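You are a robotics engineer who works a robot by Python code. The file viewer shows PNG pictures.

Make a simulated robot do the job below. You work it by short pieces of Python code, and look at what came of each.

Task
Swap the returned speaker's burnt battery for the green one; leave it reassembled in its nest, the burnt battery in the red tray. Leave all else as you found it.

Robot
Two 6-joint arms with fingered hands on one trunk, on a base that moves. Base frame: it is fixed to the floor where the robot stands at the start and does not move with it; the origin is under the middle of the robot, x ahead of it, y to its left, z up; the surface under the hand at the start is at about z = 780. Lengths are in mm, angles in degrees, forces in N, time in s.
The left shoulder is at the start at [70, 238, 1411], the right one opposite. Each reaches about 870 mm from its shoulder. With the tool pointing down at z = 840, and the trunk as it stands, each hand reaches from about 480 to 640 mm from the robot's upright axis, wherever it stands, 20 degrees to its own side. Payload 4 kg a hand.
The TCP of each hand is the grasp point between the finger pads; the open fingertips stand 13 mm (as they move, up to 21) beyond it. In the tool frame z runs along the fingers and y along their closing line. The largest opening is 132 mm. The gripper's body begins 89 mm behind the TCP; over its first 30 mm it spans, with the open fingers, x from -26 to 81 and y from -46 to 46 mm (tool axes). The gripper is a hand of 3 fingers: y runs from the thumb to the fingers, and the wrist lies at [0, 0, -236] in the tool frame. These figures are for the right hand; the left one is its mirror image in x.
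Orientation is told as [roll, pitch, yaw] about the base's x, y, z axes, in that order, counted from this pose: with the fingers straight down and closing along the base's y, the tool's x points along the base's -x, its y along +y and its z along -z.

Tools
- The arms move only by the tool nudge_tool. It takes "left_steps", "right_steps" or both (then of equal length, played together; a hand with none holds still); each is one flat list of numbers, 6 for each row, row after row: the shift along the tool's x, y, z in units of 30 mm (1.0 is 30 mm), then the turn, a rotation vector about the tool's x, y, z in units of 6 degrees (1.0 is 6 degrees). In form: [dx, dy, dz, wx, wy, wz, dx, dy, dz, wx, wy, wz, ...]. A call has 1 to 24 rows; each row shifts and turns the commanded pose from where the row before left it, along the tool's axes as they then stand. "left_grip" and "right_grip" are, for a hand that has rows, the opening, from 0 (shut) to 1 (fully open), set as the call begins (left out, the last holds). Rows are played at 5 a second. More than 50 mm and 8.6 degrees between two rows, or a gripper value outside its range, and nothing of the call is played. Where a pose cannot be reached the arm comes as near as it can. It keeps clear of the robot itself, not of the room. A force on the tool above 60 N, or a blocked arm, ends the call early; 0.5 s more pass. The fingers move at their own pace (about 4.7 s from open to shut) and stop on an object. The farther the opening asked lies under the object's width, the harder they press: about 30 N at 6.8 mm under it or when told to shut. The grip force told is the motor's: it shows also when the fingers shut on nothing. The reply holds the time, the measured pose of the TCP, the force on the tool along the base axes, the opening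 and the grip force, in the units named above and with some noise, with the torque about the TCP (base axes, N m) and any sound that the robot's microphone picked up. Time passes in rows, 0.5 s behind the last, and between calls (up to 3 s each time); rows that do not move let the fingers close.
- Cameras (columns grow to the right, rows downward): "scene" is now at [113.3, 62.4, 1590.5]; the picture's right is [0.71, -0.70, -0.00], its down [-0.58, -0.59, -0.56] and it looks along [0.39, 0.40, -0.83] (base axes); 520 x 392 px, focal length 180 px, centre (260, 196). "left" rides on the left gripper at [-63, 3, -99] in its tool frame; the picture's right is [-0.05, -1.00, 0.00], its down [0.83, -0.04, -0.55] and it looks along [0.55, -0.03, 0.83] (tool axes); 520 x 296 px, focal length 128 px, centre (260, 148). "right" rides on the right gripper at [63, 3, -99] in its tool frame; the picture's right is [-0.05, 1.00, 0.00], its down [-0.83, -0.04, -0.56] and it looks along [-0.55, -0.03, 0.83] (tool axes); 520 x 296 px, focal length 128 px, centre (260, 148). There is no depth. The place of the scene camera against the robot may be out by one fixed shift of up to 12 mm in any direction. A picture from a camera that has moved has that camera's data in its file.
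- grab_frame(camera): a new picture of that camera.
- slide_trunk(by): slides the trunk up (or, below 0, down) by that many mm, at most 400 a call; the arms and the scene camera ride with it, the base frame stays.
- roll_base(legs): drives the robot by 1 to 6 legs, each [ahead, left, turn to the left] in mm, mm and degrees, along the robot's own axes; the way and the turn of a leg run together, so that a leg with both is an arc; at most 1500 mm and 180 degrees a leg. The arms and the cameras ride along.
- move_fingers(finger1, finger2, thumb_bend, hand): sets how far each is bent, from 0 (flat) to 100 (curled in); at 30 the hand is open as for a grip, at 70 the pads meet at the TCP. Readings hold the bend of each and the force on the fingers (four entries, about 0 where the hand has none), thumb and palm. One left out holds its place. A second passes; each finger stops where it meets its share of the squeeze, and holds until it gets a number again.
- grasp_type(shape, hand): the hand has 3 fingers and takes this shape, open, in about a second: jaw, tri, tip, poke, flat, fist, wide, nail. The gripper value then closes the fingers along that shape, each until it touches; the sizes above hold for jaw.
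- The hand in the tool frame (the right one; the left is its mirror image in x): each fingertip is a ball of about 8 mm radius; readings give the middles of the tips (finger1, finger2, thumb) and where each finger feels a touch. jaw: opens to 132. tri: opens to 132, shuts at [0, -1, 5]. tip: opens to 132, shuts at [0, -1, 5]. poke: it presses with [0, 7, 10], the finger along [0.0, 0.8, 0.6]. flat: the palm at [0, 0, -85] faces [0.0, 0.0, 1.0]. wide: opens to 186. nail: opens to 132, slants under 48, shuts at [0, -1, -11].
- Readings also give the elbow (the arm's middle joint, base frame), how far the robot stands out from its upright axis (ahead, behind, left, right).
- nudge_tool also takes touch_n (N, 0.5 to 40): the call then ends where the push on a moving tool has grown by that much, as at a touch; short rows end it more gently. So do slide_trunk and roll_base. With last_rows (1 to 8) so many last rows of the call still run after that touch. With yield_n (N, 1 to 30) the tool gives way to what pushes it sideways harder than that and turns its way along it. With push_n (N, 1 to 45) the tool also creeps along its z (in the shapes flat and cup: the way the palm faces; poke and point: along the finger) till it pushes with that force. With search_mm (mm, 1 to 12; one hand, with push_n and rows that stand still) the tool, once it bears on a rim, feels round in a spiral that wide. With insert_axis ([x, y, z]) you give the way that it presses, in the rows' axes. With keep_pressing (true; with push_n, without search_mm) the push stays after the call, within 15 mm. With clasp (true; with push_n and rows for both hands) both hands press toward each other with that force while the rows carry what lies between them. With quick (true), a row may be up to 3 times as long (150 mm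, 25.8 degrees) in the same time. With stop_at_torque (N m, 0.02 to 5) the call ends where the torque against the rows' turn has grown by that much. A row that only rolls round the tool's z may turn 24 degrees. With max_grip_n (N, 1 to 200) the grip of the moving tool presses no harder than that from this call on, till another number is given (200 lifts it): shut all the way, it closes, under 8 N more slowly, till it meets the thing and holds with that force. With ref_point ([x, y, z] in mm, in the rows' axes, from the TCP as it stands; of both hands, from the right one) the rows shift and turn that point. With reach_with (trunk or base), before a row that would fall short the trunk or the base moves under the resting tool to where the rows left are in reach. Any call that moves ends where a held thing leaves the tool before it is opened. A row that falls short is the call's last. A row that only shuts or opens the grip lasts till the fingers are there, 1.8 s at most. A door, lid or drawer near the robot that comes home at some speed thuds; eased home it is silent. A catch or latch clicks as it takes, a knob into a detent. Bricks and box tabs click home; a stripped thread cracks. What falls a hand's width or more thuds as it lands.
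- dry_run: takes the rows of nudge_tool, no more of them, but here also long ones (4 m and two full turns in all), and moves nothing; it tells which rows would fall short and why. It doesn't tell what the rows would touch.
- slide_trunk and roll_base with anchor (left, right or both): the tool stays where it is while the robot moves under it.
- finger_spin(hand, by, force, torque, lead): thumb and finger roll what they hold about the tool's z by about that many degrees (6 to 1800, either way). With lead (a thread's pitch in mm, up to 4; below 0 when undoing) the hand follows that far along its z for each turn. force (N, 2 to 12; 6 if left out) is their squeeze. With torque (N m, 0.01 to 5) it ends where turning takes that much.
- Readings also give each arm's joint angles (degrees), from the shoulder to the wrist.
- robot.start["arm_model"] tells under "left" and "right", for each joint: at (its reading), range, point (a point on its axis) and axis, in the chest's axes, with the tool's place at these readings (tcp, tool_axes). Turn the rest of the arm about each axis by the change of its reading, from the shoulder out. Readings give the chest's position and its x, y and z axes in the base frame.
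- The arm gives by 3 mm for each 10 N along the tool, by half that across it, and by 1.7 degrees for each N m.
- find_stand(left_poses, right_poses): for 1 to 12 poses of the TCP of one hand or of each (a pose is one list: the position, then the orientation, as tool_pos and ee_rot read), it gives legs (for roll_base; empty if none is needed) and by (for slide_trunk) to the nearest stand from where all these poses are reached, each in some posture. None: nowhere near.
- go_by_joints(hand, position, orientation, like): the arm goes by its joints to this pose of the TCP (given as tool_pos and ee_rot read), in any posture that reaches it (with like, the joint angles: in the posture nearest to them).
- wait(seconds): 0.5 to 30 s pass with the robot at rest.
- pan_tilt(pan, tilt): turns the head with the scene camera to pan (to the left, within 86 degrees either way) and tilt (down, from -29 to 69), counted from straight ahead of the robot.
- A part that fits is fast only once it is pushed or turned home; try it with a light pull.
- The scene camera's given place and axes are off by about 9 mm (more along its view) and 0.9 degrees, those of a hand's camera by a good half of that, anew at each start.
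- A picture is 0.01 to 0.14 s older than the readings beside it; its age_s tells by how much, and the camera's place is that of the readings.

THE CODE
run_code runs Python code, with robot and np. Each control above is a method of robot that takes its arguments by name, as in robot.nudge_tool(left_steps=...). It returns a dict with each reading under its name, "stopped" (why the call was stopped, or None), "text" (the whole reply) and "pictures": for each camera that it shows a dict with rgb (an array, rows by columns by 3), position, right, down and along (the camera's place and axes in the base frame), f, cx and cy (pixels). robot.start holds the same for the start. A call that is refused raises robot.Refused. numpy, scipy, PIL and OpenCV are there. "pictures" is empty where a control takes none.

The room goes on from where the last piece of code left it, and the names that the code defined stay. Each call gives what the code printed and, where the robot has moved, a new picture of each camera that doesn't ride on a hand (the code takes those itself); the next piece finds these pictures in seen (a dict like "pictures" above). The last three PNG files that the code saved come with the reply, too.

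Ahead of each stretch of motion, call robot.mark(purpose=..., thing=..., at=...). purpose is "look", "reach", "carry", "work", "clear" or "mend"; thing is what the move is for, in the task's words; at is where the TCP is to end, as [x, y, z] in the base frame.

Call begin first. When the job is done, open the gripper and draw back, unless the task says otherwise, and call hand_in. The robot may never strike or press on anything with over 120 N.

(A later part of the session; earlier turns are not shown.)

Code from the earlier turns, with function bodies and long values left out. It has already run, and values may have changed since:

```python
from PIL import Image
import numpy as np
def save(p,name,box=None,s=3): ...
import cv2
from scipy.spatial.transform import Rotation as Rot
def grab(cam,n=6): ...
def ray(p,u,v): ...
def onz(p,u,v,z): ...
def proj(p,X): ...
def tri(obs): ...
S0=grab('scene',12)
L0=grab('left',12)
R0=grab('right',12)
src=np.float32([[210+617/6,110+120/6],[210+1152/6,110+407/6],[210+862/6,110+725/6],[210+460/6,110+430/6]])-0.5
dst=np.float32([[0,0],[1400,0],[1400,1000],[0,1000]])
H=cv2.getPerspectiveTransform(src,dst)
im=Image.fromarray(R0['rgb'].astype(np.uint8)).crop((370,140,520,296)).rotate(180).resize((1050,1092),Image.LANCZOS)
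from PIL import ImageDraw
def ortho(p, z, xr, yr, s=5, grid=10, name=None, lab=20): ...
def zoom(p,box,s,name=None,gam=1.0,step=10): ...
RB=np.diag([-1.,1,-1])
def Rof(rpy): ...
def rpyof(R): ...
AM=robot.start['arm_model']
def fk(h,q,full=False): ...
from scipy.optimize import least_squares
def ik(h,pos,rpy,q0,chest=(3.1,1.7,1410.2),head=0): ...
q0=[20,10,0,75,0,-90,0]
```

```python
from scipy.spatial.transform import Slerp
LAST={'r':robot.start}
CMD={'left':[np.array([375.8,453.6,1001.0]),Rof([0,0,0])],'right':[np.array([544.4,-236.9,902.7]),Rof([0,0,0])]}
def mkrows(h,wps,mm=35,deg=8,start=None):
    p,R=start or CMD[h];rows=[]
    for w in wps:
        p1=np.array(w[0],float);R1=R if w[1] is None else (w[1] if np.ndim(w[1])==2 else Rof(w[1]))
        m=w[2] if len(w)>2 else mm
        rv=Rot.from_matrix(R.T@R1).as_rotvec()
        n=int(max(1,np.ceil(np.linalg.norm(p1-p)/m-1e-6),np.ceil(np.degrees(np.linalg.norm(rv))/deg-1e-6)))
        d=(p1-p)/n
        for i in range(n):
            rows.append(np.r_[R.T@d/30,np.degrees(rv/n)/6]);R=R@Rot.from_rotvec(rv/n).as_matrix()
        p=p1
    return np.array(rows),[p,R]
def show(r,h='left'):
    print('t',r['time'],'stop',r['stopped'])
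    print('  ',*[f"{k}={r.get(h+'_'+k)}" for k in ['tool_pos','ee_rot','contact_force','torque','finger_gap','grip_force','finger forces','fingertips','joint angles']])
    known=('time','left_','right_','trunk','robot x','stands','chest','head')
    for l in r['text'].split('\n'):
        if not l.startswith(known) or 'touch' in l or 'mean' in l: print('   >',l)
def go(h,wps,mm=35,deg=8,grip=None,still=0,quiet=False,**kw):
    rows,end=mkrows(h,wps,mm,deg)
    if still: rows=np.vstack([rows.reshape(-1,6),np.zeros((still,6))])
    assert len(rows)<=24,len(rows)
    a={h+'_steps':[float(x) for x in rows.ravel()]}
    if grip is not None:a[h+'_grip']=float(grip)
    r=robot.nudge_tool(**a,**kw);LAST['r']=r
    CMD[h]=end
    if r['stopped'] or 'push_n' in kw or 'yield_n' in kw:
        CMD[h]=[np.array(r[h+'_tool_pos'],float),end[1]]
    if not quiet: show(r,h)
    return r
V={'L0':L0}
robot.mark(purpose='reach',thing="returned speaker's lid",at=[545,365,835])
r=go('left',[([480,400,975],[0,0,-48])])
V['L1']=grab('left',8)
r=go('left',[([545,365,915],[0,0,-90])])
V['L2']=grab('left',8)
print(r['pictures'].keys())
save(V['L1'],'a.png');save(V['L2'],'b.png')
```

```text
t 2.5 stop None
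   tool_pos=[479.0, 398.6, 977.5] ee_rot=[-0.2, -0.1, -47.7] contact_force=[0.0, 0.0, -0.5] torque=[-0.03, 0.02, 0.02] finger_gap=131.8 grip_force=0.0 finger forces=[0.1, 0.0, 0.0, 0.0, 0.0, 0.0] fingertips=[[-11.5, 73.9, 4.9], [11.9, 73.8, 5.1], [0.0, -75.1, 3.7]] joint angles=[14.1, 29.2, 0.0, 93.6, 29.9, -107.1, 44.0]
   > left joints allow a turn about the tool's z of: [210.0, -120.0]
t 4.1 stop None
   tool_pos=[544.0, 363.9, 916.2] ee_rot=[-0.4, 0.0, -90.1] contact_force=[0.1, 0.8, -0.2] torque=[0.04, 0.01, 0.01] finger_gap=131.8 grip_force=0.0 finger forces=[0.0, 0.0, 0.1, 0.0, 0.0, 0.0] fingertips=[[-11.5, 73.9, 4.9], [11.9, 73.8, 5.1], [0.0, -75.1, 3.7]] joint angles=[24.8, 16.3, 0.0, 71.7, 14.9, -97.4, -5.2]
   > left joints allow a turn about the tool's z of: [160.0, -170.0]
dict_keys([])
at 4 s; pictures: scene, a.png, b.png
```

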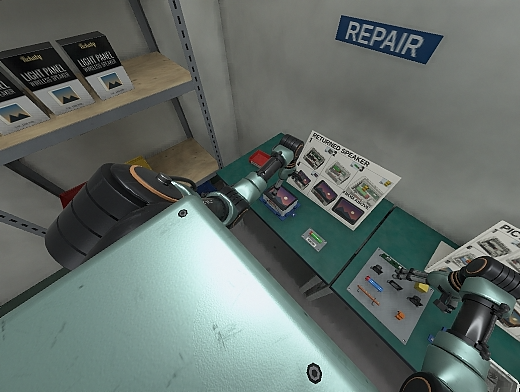

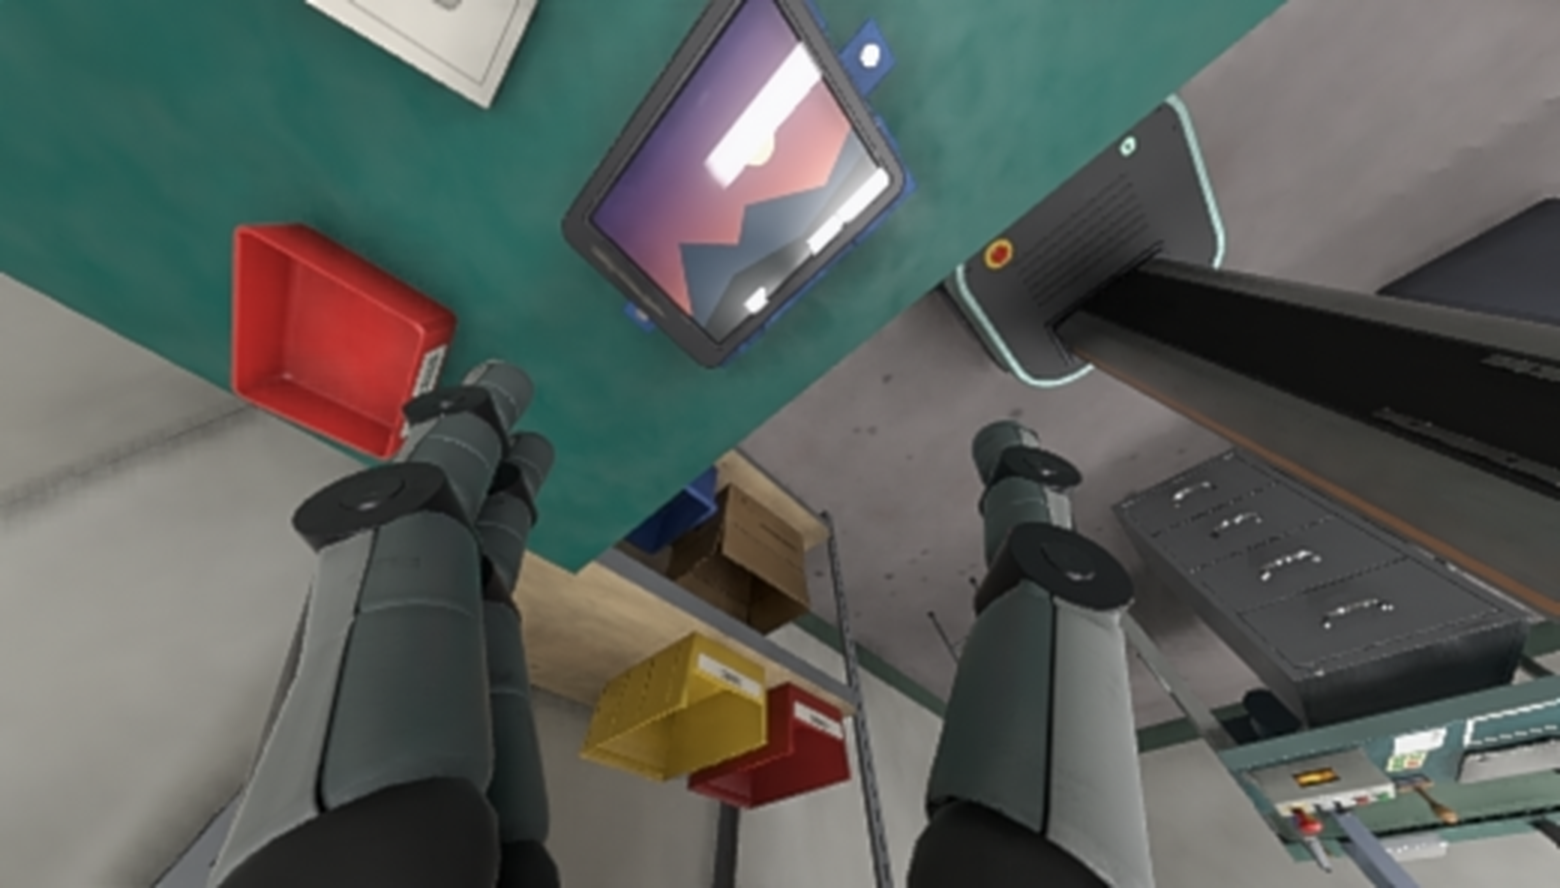

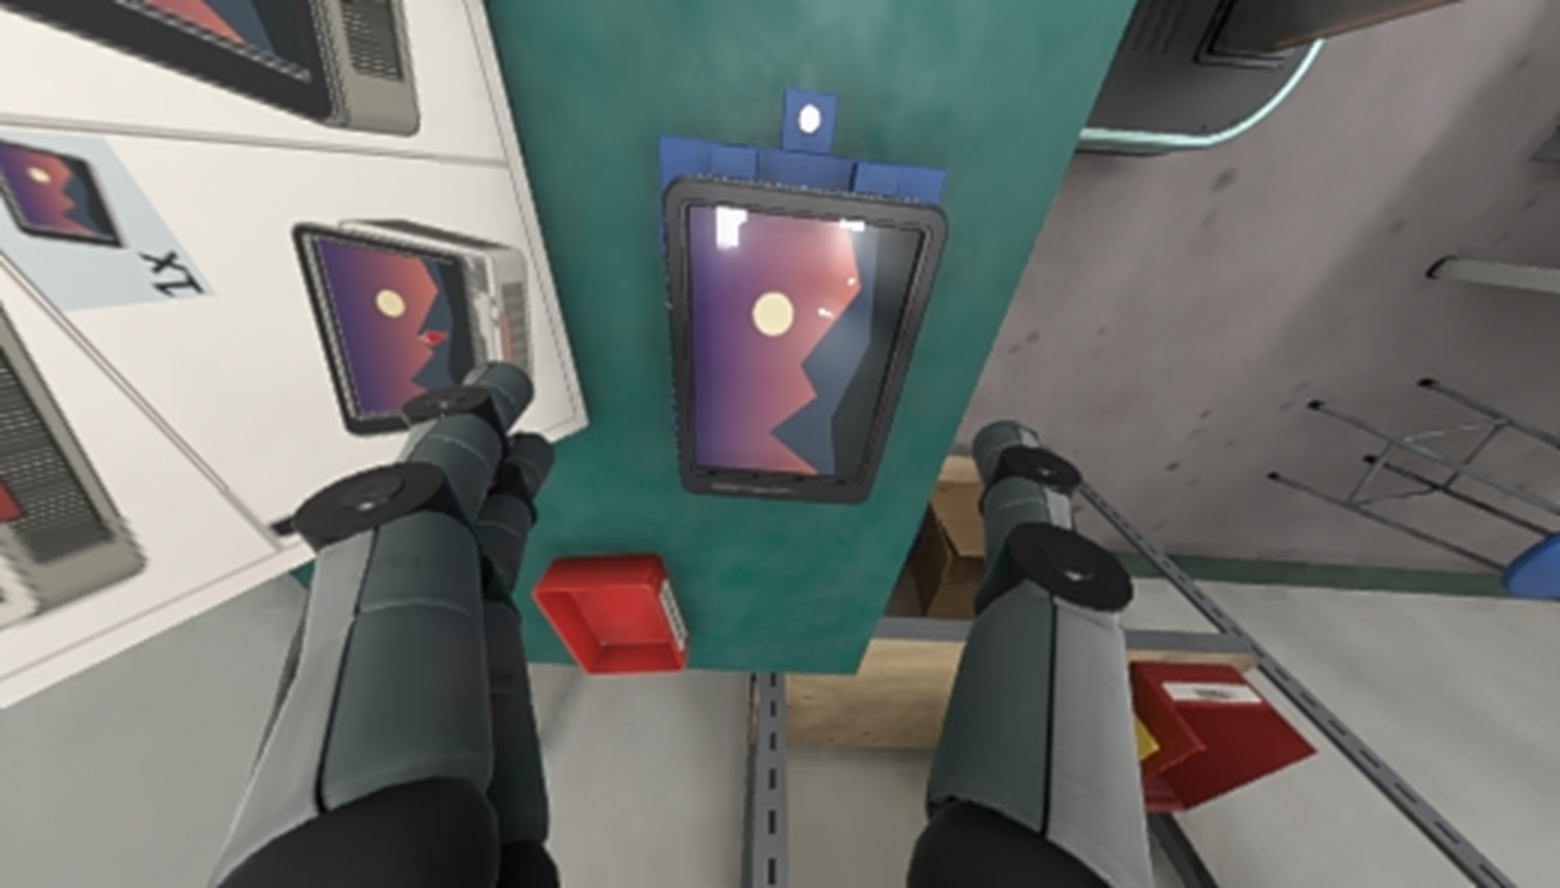

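```python
zoom(V['L1'],(150,0,330,135),8,'a.png',gam=0.8)
zoom(V['L2'],(180,20,340,175),8,'b.png',gam=0.8)
zoom(V['L2'],(130,105,380,240),6,'c.png',gam=0.8)
for k in V: print(k,V[k]['position'],np.round(V[k]['along']*1000),np.round(V[k]['right']*1000))
print([robot.grab_frame(camera='left')['pictures']['left']['position'] for i in range(4)])
```

```text
L0 [ 439.2  456.4 1101.6] [-556.  -30. -831.] [  53. -999.    1.]
L1 [ 523.2  354.6 1076.6] [-395.  389. -832.] [-706. -709.    3.]
L2 [ 546.3  300.8 1016.8] [ -34.  554. -832.] [-999.  -52.    7.]
[array([ 546.3,  300.8, 1016.8]), array([ 546.3,  300.8, 1016.8]), array([ 546.3,  300.8, 1016.8]), array([ 546.3,  300.8, 1016.8])]
at 4 s; pictures: a.png, b.png, c.png
```

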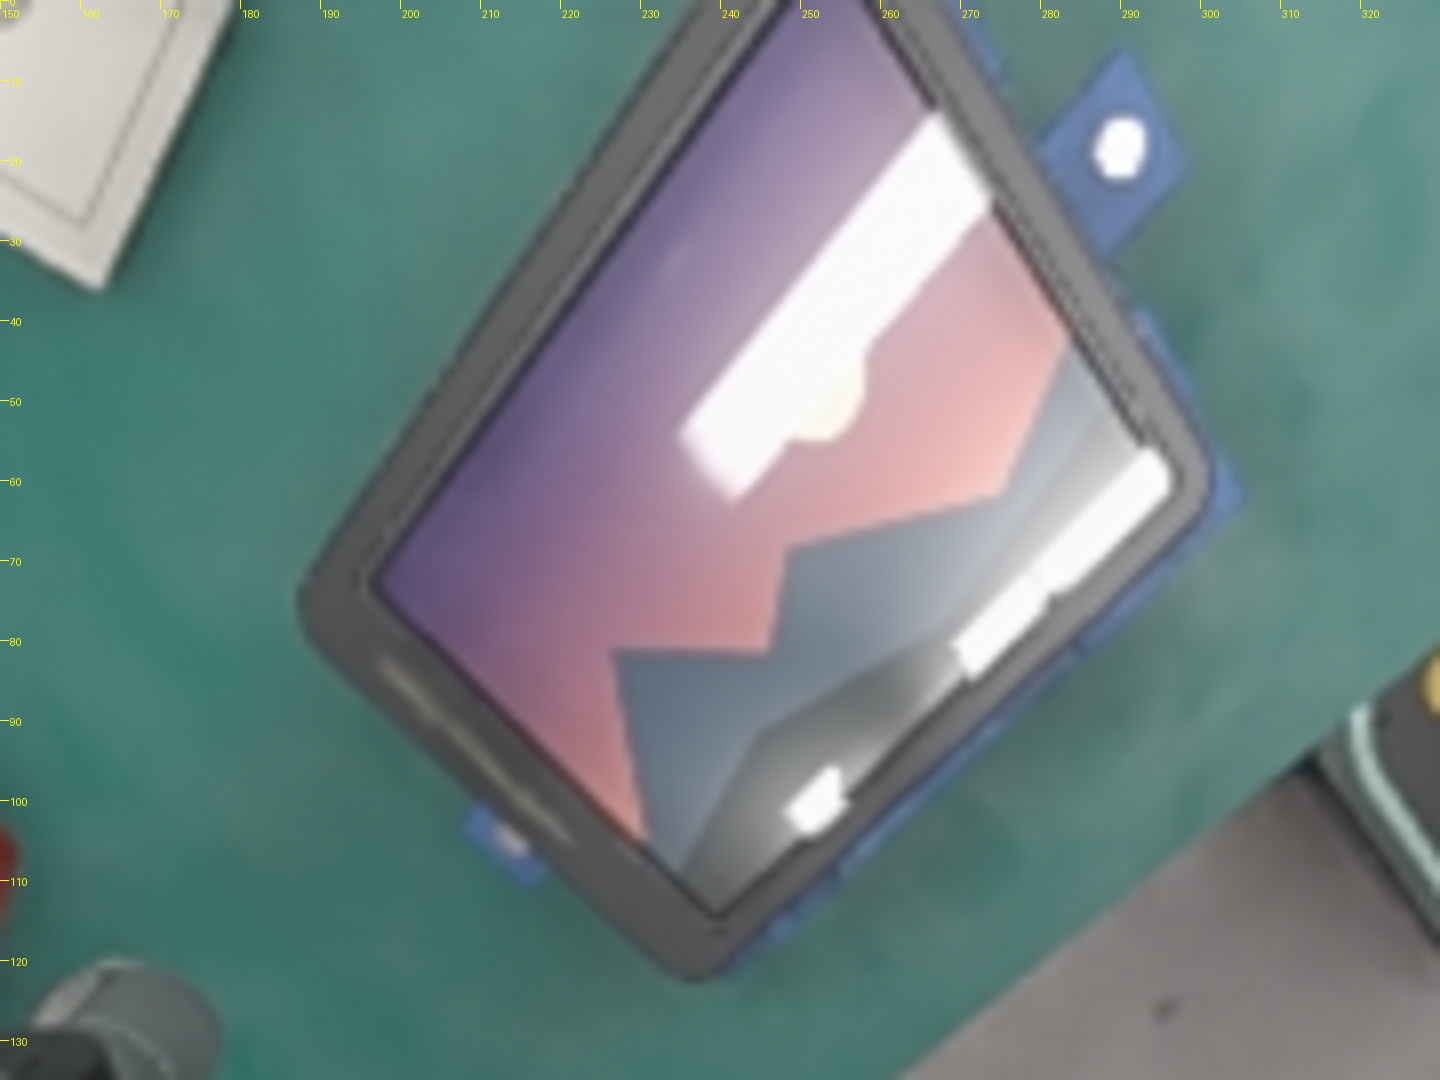

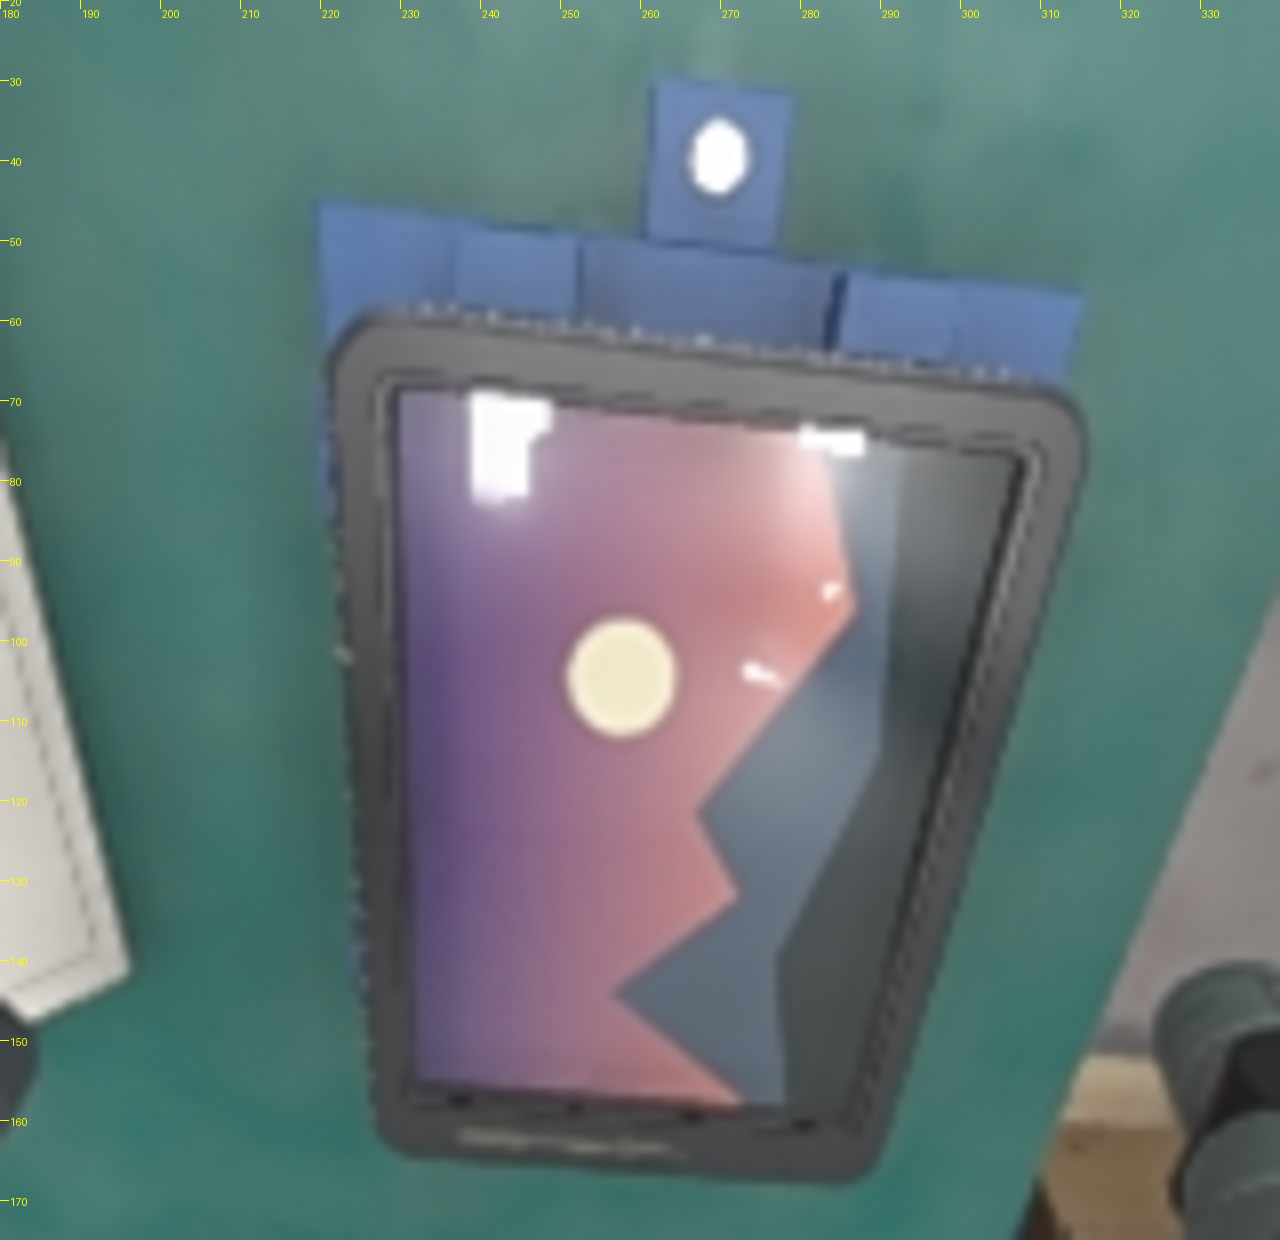

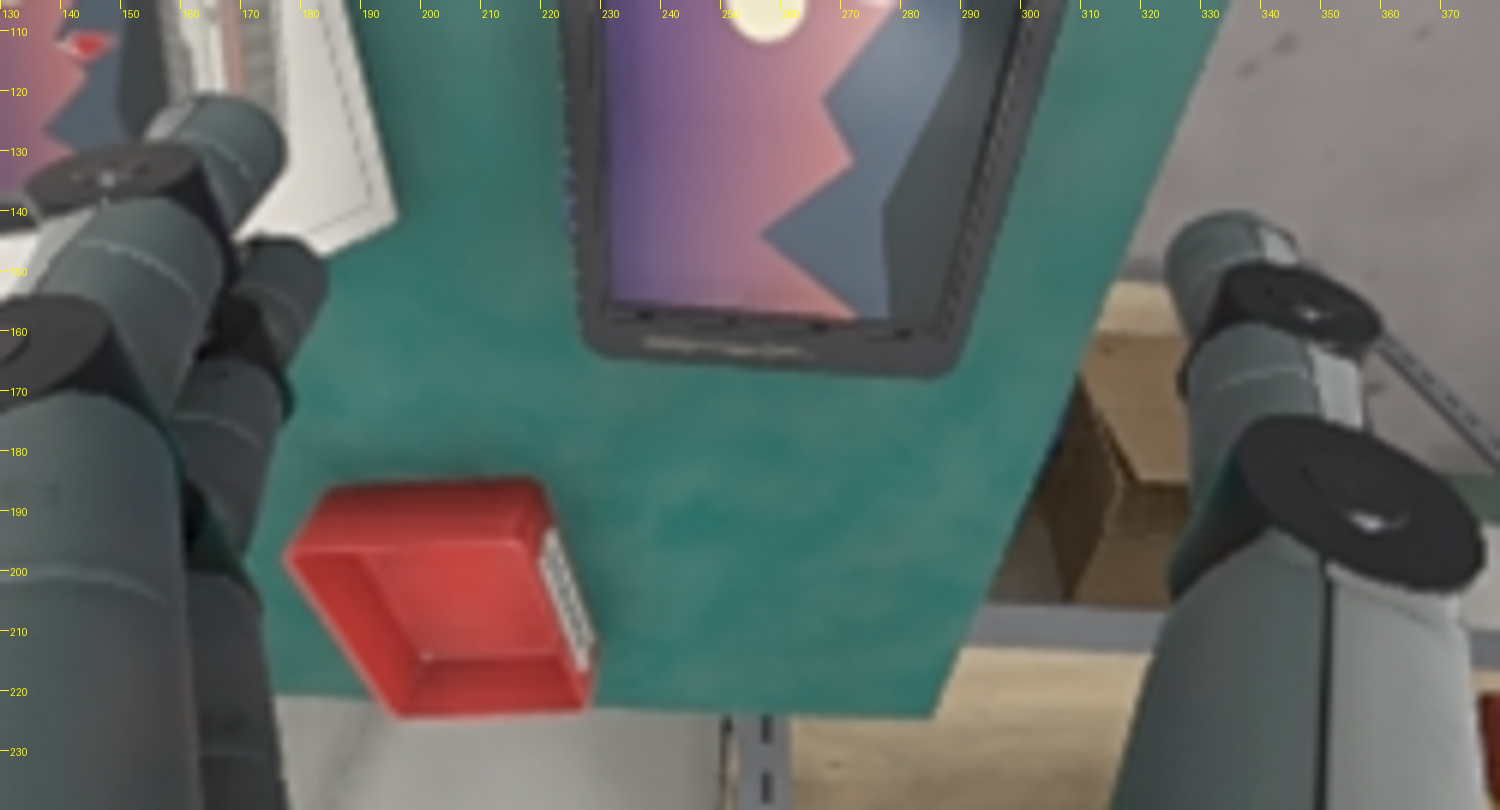

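```python
OBS={
'valley':{'L0':(347.3,12.5),'L1':(275,61.6),'L2':(287.1,95.6)},
'dpeak':{'L0':(302.5,3.7),'L1':(245,91.9),'L2':(277.1,140.3)},
'dvalley':{'L0':(329,18.7),'L2':(290,115)},
'peak2':{'L1':(248.5,68.4),'L2':(266.9,121.8)},
'valley2':{'L1':(246.1,81.8),'L2':(272.4,131.9)},
'peak1':{'L1':(226.4,80.9),'L2':(256.3,144.1)},
'screw':{'L1':(290.1,18.5),'L2':(269.9,39.6)},
'nestNR':{'L0':(343.5,55.5),'L1':(305.8,62.5),'L2':(315.9,56.9)},
'card':{'L1':(162.5,36.5),'L2':(196.5,141.5)},
'cardin':{'L1':(160.5,28.5),'L2':(192.3,139.4)},
'tcorner':{'L0':(96.5,63.3),'L1':(192.3,191.3),'L2':(285.5,224.8)},
'picFL':{'L1':(197.3,72.8),'L2':(232,155)},
'picNL':{'L0':(276.9,20.5),'L1':(239.6,114)},
'picNR':{'L0':(356.7,31),'L2':(307.3,77.5)},
'spot':{'L0':(254.8,94.7),'L1':(295.6,126)},
'estop':{'L0':(917/3,352/3),'L1':(998/3,254/3)},
}
def corr(p,c):
    M=np.array([p['right'],p['down'],p['along']]).T
    U,_,Vt=np.linalg.svd(M);M=U@Vt
    q=dict(p);q['position']=p['position']+M@c[3:6]
    M=M@Rot.from_rotvec(np.radians(c[:3])).as_matrix()
    q['right'],q['down'],q['along']=M.T;q['f']=p['f']*(1+c[6]/100)
    return q
def BA(zp={},fs=0.01,extra=None,verbose=True):
    names=list(OBS)
    X0=np.array([tri([(V[k],*uv) for k,uv in OBS[n].items()])[0] for n in names])
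    def f(x):
        c=x[:7];X=x[7:].reshape(-1,3);W={k:corr(V[k],c) for k in V}
        res=[(proj(W[k],X[i])-uv)/0.35 for i,n in enumerate(names) for k,uv in OBS[n].items()]
        res+= [c[:3]/0.5,c[3:6]/4,[c[6]/fs]]
        res+=[[(X[names.index(n)][2]-z)/s] for n,(z,s) in zp.items()]
        if extra: res+=extra(c,dict(zip(names,X)),W)
        return np.concatenate(res)
    s=least_squares(f,np.r_[np.zeros(7),X0.ravel()],loss='soft_l1')
    c=s.x[:7];X=s.x[7:].reshape(-1,3);sd=np.sqrt(np.diag(np.linalg.inv(s.jac.T@s.jac)))
    print('c',np.round(c,2).tolist(),'sd',np.round(sd[:7],2).tolist(),'cost',s.cost,len(s.fun)-len(s.x))
    if verbose:
      for i,n in enumerate(names): print(n,X[i],sd[7+3*i:10+3*i],[(k,np.round(proj(corr(V[k],c),X[i])-uv,1).tolist()) for k,uv in OBS[n].items()])
    return c,dict(zip(names,X))
c,PT=BA()
c2,_=BA(fs=3,verbose=False)
c3,_=BA(zp={'tcorner':(780,1)})
r=LAST['r'];R=Rof(r['left_ee_rot']);P=np.array(r['left_tool_pos'])
for cc in (np.zeros(7),c,c3): print([proj(corr(V['L2'],cc),P+R@np.array(t)) for t in r['left_fingertips']])
print(R.T@(V['L2']['position']-P))
```

```text
c [0.01, -0.22, 0.12, 6.67, -0.42, -0.19, -0.0] sd [0.19, 0.25, 0.36, 1.64, 2.39, 3.4, 0.01] cost 74.6188128787316 24
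valley [503.8 332.  849.7] [0.9 0.8 4.6] [('L0', [-0.1, -0.1]), ('L1', [0.4, 0.0]), ('L2', [-0.1, 0.0])]
dpeak [508.6 395.7 850.3] [1.  1.2 4.6] [('L0', [0.2, 0.2]), ('L1', [-0.5, 0.2]), ('L2', [-0.1, -0.1])]
dvalley [496.1 355.7 851.2] [0.9 0.9 4.6] [('L0', [-0.0, -0.1]), ('L2', [0.1, -0.0])]
peak2 [526.2 366.2 852.4] [1.2 1.4 5.1] [('L1', [-0.1, -0.0]), ('L2', [0.1, -0.0])]
valley2 [516.8 382.5 849.5] [1.2 1.5 5.1] [('L1', [-0.0, -0.0]), ('L2', [0.0, -0.0])]
peak1 [539.6 403.  851.9] [1.4 1.9 5.1] [('L1', [-0.0, -0.0]), ('L2', [0.0, -0.0])]
screw [526.4 273.  791. ] [1.2 1.1 7.1] [('L1', [-0.0, -0.0]), ('L2', [0.0, -0.0])]
nestNR [459.8 289.2 795.4] [0.7 0.6 5.1] [('L0', [-0.2, -0.2]), ('L1', [0.2, -0.1]), ('L2', [0.1, 0.0])]
card [661.4 438.9 793.2] [3.3 3.  6.2] [('L1', [0.0, 0.0]), ('L2', [-0.1, 0.0])]
cardin [662.7 428.4 803. ] [3.3 2.8 6. ] [('L1', [-0.0, -0.0]), ('L2', [0.1, -0.0])]
tcorner [422.1 787.9 785.1] [2.9 7.5 6.3] [('L0', [0.1, 0.1]), ('L1', [-0.3, 0.1]), ('L2', [-0.1, 0.0])]
picFL [577.7 425.4 851.8] [1.9 2.3 5.1] [('L1', [-0.2, -0.1]), ('L2', [0.2, -0.0])]
picNL [490.6 428.8 852.2] [1.1 1.4 4.7] [('L0', [-0.1, -0.1]), ('L1', [0.2, 0.0])]
picNR [484.9 311.2 852.7] [0.8 0.7 4.6] [('L0', [0.1, 0.2]), ('L2', [-0.1, 0.1])]
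spot [341.8 463.5 611.4] [ 3.6  2.6 10.9] [('L0', [0.2, 0.3]), ('L1', [-24.3, -0.1])]
estop [147.2 125.8 262.5] [ 9.8  7.6 27.3] [('L0', [-0.1, -0.2]), ('L1', [0.2, 0.1])]
c [-0.01, -0.22, 0.1, 6.75, -0.04, 0.05, -0.48] sd [0.18, 0.24, 0.36, 1.62, 2.5, 3.43, 0.97] cost 74.50022973295998 24
c [0.09, -0.25, 0.04, 6.4, -1.19, 1.7, 0.0] sd [0.16, 0.24, 0.34, 1.63, 2.34, 2.66, 0.01] cost 74.92533763776088 25
valley [504.1 332.3 846.8] [0.9 0.7 3.1] [('L0', [-0.1, -0.1]), ('L1', [0.5, -0.0]), ('L2', [-0.0, 0.0])]
dpeak [508.9 396.2 847.6] [1.  1.1 3.2] [('L0', [0.2, 0.1]), ('L1', [-0.5, 0.2]), ('L2', [-0.1, -0.1])]
dvalley [496.3 356.  848.4] [0.8 0.8 3.1] [('L0', [-0.1, -0.1]), ('L2', [0.1, -0.0])]
peak2 [526.5 366.7 849.5] [1.2 1.2 3.8] [('L1', [-0.1, -0.0]), ('L2', [0.1, -0.0])]
valley2 [517.1 383.1 846.6] [1.1 1.4 3.7] [('L1', [-0.0, -0.0]), ('L2', [0.0, -0.0])]
peak1 [539.9 403.7 849. ] [1.4 1.7 3.7] [('L1', [-0.0, -0.0]), ('L2', [0.0, -0.0])]
screw [526.9 272.9 787.2] [1.1 1.1 5.4] [('L1', [0.0, 0.0]), ('L2', [-0.0, 0.0])]
nestNR [459.9 289.2 792.2] [0.6 0.6 3.3] [('L0', [-0.2, -0.2]), ('L1', [0.2, -0.1]), ('L2', [0.1, 0.1])]
card [662.5 440.  789.8] [3.1 2.7 4.7] [('L1', [0.0, 0.0]), ('L2', [-0.1, 0.0])]
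cardin [663.8 429.4 799.7] [3.1 2.5 4.5] [('L1', [-0.0, -0.0]), ('L2', [0.1, -0.0])]
tcorner [421.5 792.3 780.1] [2.9 5.4 1. ] [('L0', [0.1, 0.1]), ('L1', [-0.4, 0.0]), ('L2', [-0.2, -0.0])]
picFL [578.2 426.2 848.9] [1.8 2.1 3.8] [('L1', [-0.2, -0.1]), ('L2', [0.2, -0.0])]
picNL [490.7 429.4 849.5] [1.1 1.2 3.4] [('L0', [-0.1, -0.1]), ('L1', [0.3, 0.0])]
picNR [485.1 311.4 849.9] [0.7 0.6 3.1] [('L0', [0.1, 0.2]), ('L2', [-0.1, 0.1])]
spot [341.5 464.3 606.5] [3.5 2.5 9.1] [('L0', [0.2, 0.3]), ('L1', [-24.3, -0.1])]
estop [145.3 123.7 252. ] [ 9.5  7.1 24.1] [('L0', [-0.1, -0.2]), ('L1', [0.2, 0.0])]
[array([176.5, 126.9]), array([184. , 148.4]), array([335.4, 145.9])]
[array([169.9, 127.7]), array([178.1, 149. ]), array([329.1, 146.2])]
[array([168.8, 128.3]), array([177.2, 149.9]), array([330.5, 147.2])]
[ -63.1    1.7 -100.6]
at 4 s; pictures: none, as the robot has not moved
```

```python
OBS.pop('spot')
MC=np.array([[-0.05,-1.0,0.0],[0.83,-0.04,-0.555],[0.555,-0.03,0.83]]).T
U,_,Vt=np.linalg.svd(MC);MC=U@Vt;PC=np.array([-63,3,-99.3])
TCAM=dict(position=PC,right=MC[:,0],down=MC[:,1],along=MC[:,2],f=127.5,cx=260,cy=148)
def toolof(p):
    M=np.array([p['right'],p['down'],p['along']]).T;R=M@MC.T
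    return p['position']-R@PC,R
for k in V: print(toolof(V[k])[0],rpyof(toolof(V[k])[1]))
TIPS=[([-11.8,73.9,5],(168,130)),([11.9,73.9,5],(176.3,152.5)),([0,-75,4],(334.2,149.2))]
PIC=['valley','dpeak','dvalley','peak2','valley2','peak1','picFL','picNL','picNR']
def extra(c,X,W):
    t=corr(TCAM,c);z=np.array([X[n][2] for n in PIC])
    return [(proj(t,a)-b)/1.0 for a,b in TIPS]+[(z-z.mean())/0.3]
c,PT=BA(extra=extra,zp={'tcorner':(780,3)},fs=0.5)
print([proj(corr(TCAM,c),a)-b for a,b in TIPS])
zl=PT['valley'][2]+1
ortho(corr(V['L2'],c),zl,(450,620),(260,480),6,name='a.png')
ortho(corr(V['L1'],c),zl,(450,620),(260,480),6,name='b.png')
zoom(V['L0'],(245,0,385,65),11,'c.png',gam=0.8)
```

```text
[ 376.1  453.2 1002.4] [0.  0.  0.2]
[478.6 399.  977.2] [ -0.1  -0.1 -47.7]
[542.7 363.7 917.5] [ -0.3  -0.1 -89.9]
c [0.09, -0.07, 0.09, 5.66, -2.71, 4.0, -0.15] sd [0.13, 0.21, 0.19, 0.86, 0.6, 0.99, 0.44] cost 10.372526018449703 39
valley [504.2 332.4 845.7] [0.5 0.6 1.5] [('L0', [0.2, -0.3]), ('L1', [0.5, 0.1]), ('L2', [0.1, 0.4])]
dpeak [508.9 395.9 845.8] [0.5 0.9 1.5] [('L0', [0.6, 0.1]), ('L1', [-0.4, 0.2]), ('L2', [-0.0, 0.1])]
dvalley [496.5 355.9 845.9] [0.4 0.6 1.5] [('L0', [-0.1, -0.0]), ('L2', [0.0, -0.0])]
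peak2 [526.7 366.8 845.9] [0.6 0.8 1.6] [('L1', [-0.1, 0.1]), ('L2', [0.0, -0.1])]
valley2 [517.3 382.4 845.8] [0.6 0.9 1.6] [('L1', [0.1, -0.2]), ('L2', [0.1, 0.2])]
peak1 [540.  403.8 845.9] [0.6 1.  1.5] [('L1', [-0.0, 0.0]), ('L2', [0.0, -0.1])]
screw [527.  272.8 785.4] [0.7 0.8 4.6] [('L1', [0.0, 0.0]), ('L2', [-0.0, 0.0])]
nestNR [460.2 289.  790.5] [0.5 0.5 2.4] [('L0', [-0.2, -0.1]), ('L1', [0.2, -0.2]), ('L2', [0.1, 0.1])]
card [662.3 439.8 787.1] [2.2 2.1 3.9] [('L1', [0.0, 0.0]), ('L2', [-0.1, 0.0])]
cardin [663.7 429.3 796.9] [2.2 1.9 3.6] [('L1', [-0.1, -0.0]), ('L2', [0.1, -0.0])]
tcorner [421.7 788.3 779.9] [1.7 3.8 2.5] [('L0', [0.1, 0.1]), ('L1', [-0.4, 0.2]), ('L2', [-0.1, -0.0])]
picFL [578.3 426.3 845.9] [0.8 1.2 1.5] [('L1', [-0.2, -0.1]), ('L2', [0.3, -0.1])]
picNL [491.  429.4 845.9] [0.5 0.9 1.5] [('L0', [-0.2, -0.0]), ('L1', [0.2, -0.2])]
picNR [485.5 311.  846.1] [0.7 0.5 1.6] [('L0', [-0.3, 0.3]), ('L2', [-0.7, -0.3])]
estop [148.5 123.9 258.8] [ 8.5  6.5 22. ] [('L0', [-0.1, -0.1]), ('L1', [0.1, 0.0])]
[array([-0.2,  0.1]), array([0.2, 0. ]), array([-0.3, -0.3])]
at 4 s; pictures: a.png, b.png, c.png
```

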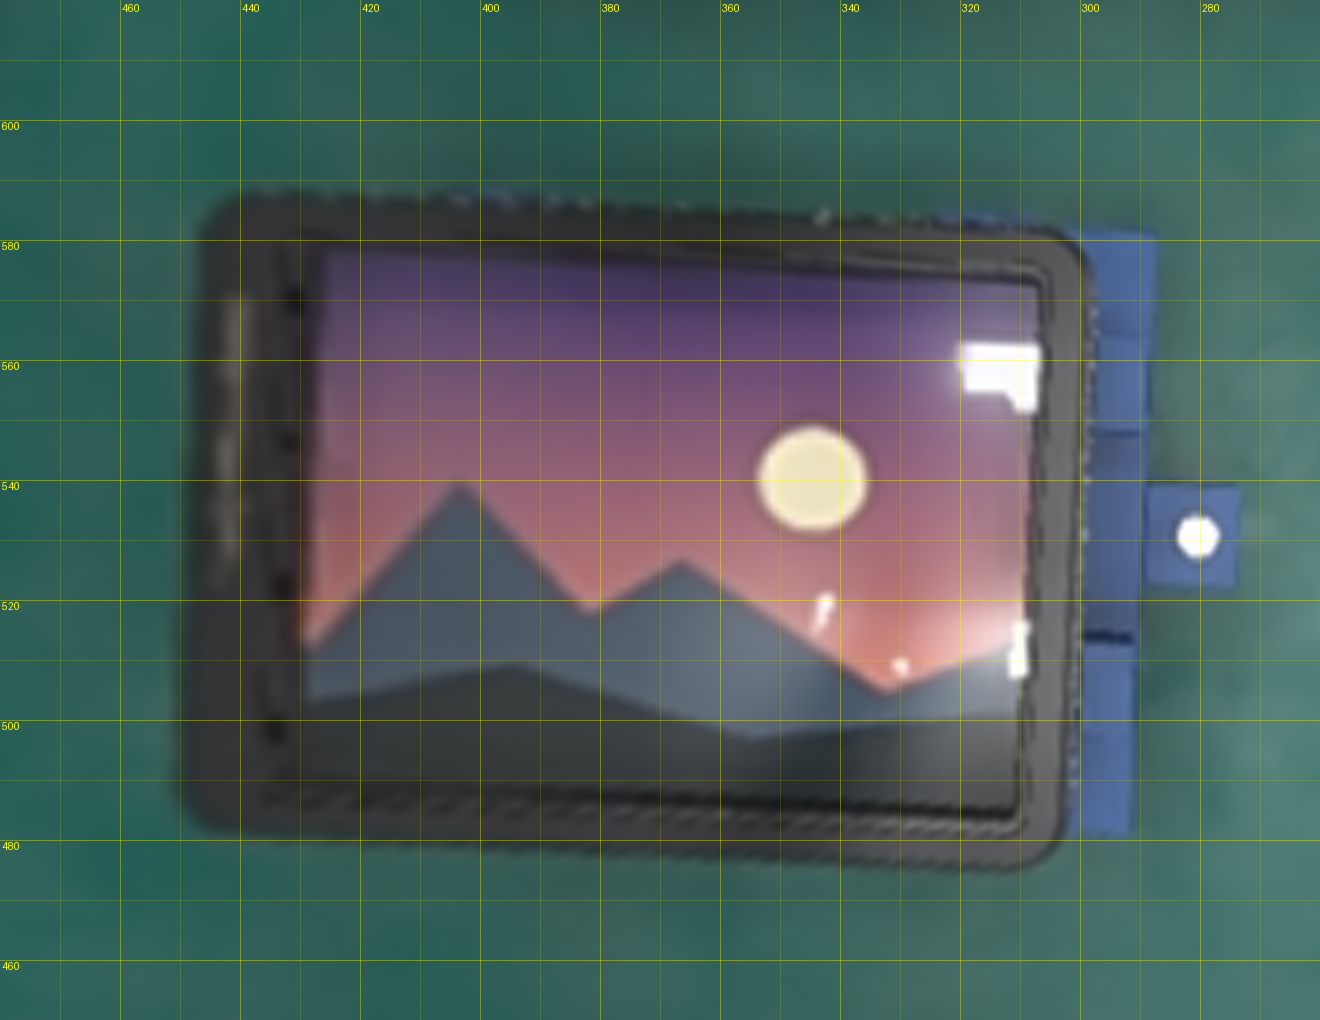

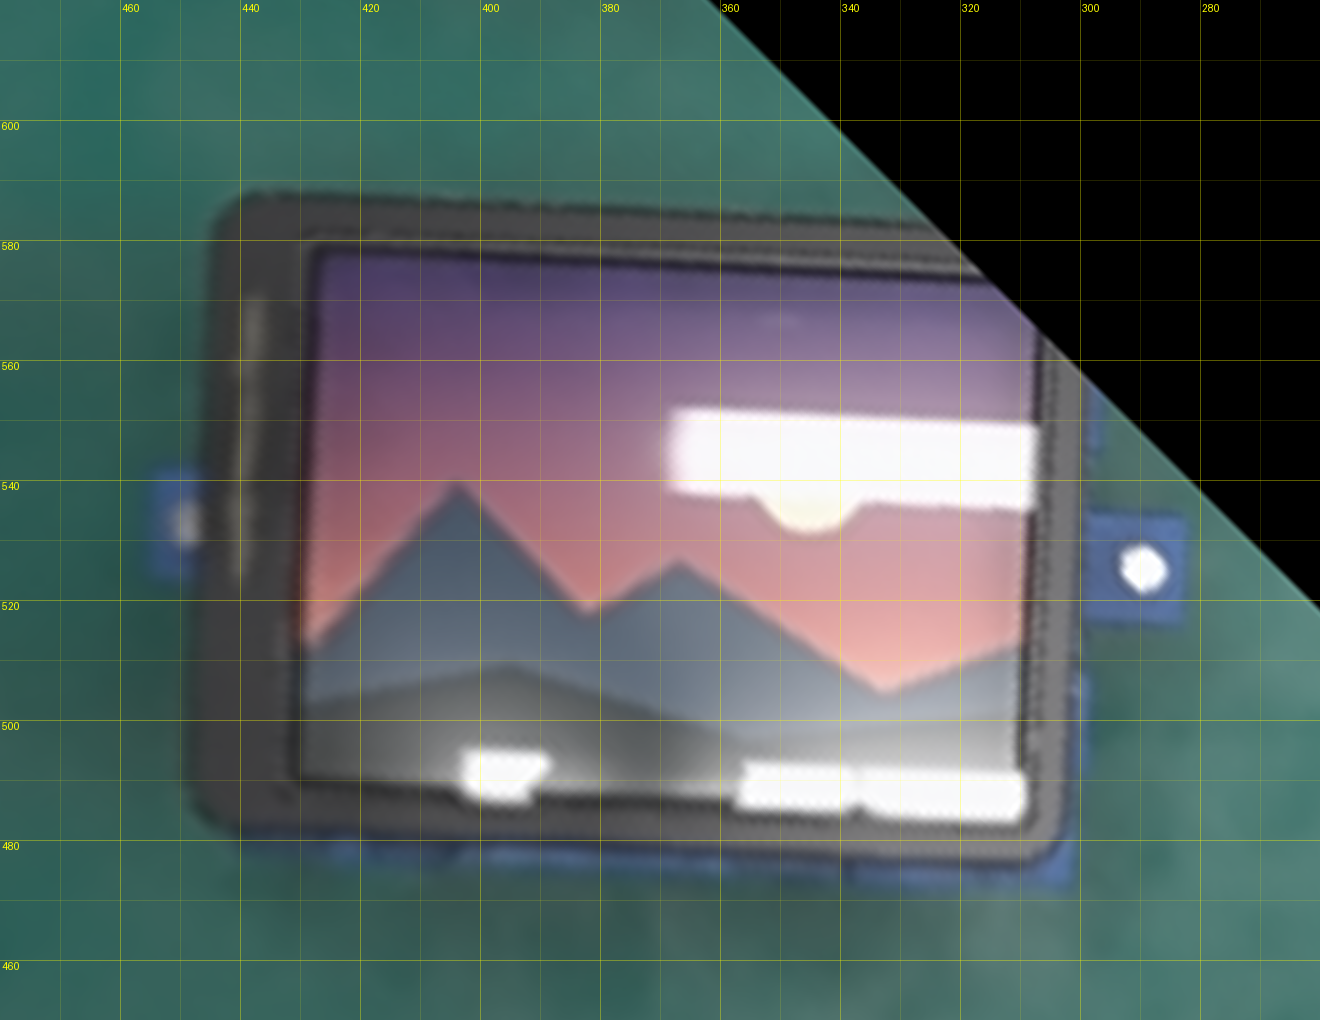

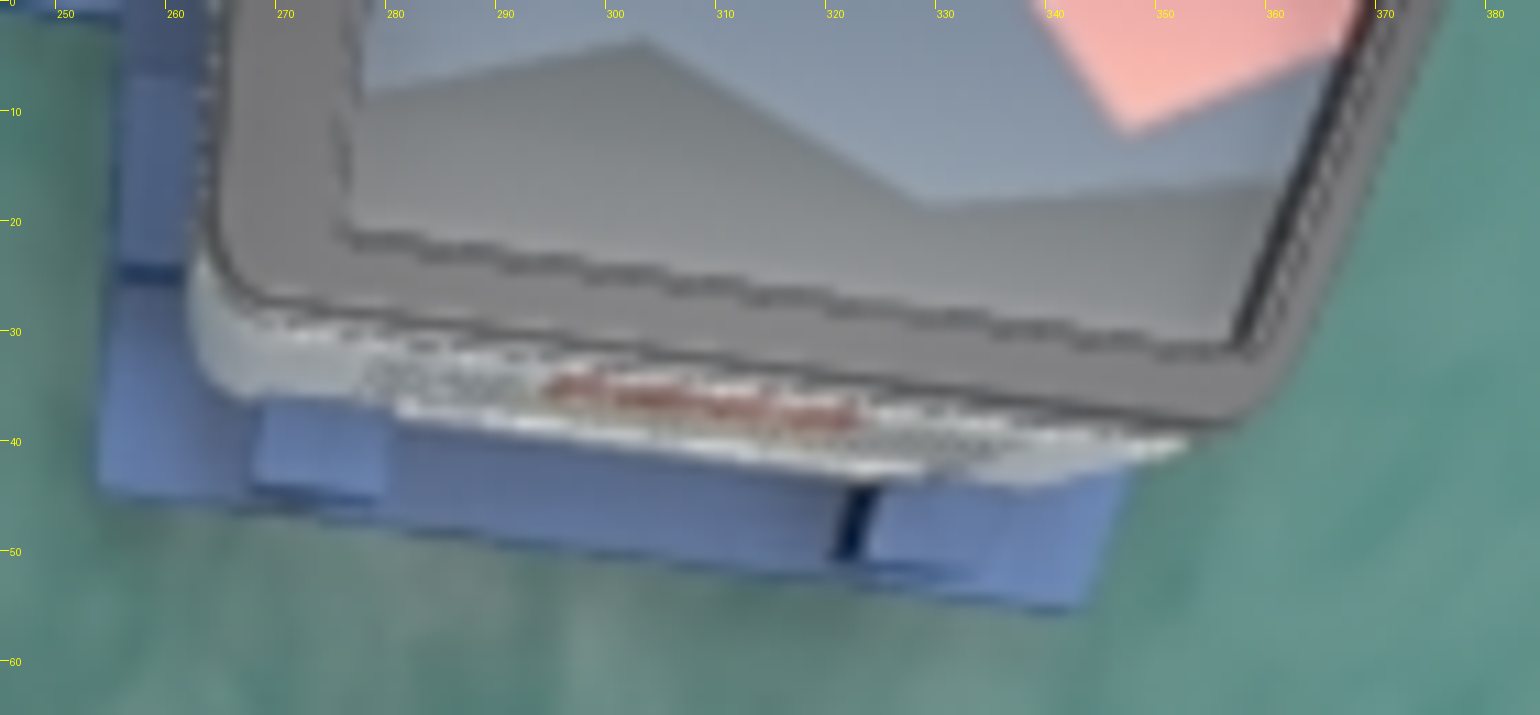

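```python
W2=corr(V['L2'],c);W1=corr(V['L1'],c);W0=corr(V['L0'],c)
def plane(p,O,ex,ey,ur,vr,s,name=None,gam=1):
    U,Vv=np.meshgrid(np.arange(ur[0],ur[1],1/s),np.arange(vr[1],vr[0],-1/s))
    P=np.array(O)+U[...,None]*np.array(ex)+Vv[...,None]*np.array(ey)
    uv=proj(p,P).astype(np.float32)-0.5
    im=cv2.remap(p['rgb'].astype(np.float32),uv[...,0],uv[...,1],cv2.INTER_CUBIC)
    im=Image.fromarray((255*(np.clip(im,0,255)/255)**gam).astype(np.uint8))
    if name: im.save(name)
    return im
a=np.radians(28)
plane(W2,[660,440,786],[0,-1,0],[np.sin(a),0,np.cos(a)],(0,240),(0,200),6,'a.png',0.8)
for z in (846,848,850,852):
    print(z,'left edge',onz(W0,264.8,12,z),onz(W1,150+490/8,806/8,z),onz(W2,260,166.2,z),' near',onz(W0,310,32.2,z),onz(W1,150+950/8,762/8,z),onz(W2,180+985/8,20+800/8,z))
im=ortho(W0,850,(450,530),(280,470),7);im2=ortho(W2,850,(450,610),(280,470),7)
im.save('b.png');im2.save('c.png')
```

```text
846 left edge [498.5 446.9 846. ] [540.1 446.3 846. ] [532.2 448.5 846. ]  near [481.1 378.9 846. ] [477.2 371.  846. ] [477.3 362.1 846. ]
848 left edge [498.  446.9 848. ] [539.9 445.5 848. ] [532.3 446.7 848. ]  near [480.7 379.4 848. ] [477.5 370.8 848. ] [478.1 361.3 848. ]
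850 left edge [497.6 447.  850. ] [539.7 444.6 850. ] [532.4 445.  850. ]  near [480.4 380.  850. ] [477.9 370.6 850. ] [478.9 360.6 850. ]
852 left edge [497.1 447.  852. ] [539.5 443.8 852. ] [532.5 443.2 852. ]  near [480.1 380.6 852. ] [478.3 370.4 852. ] [479.6 359.8 852. ]
at 4 s; pictures: a.png, b.png, c.png
```

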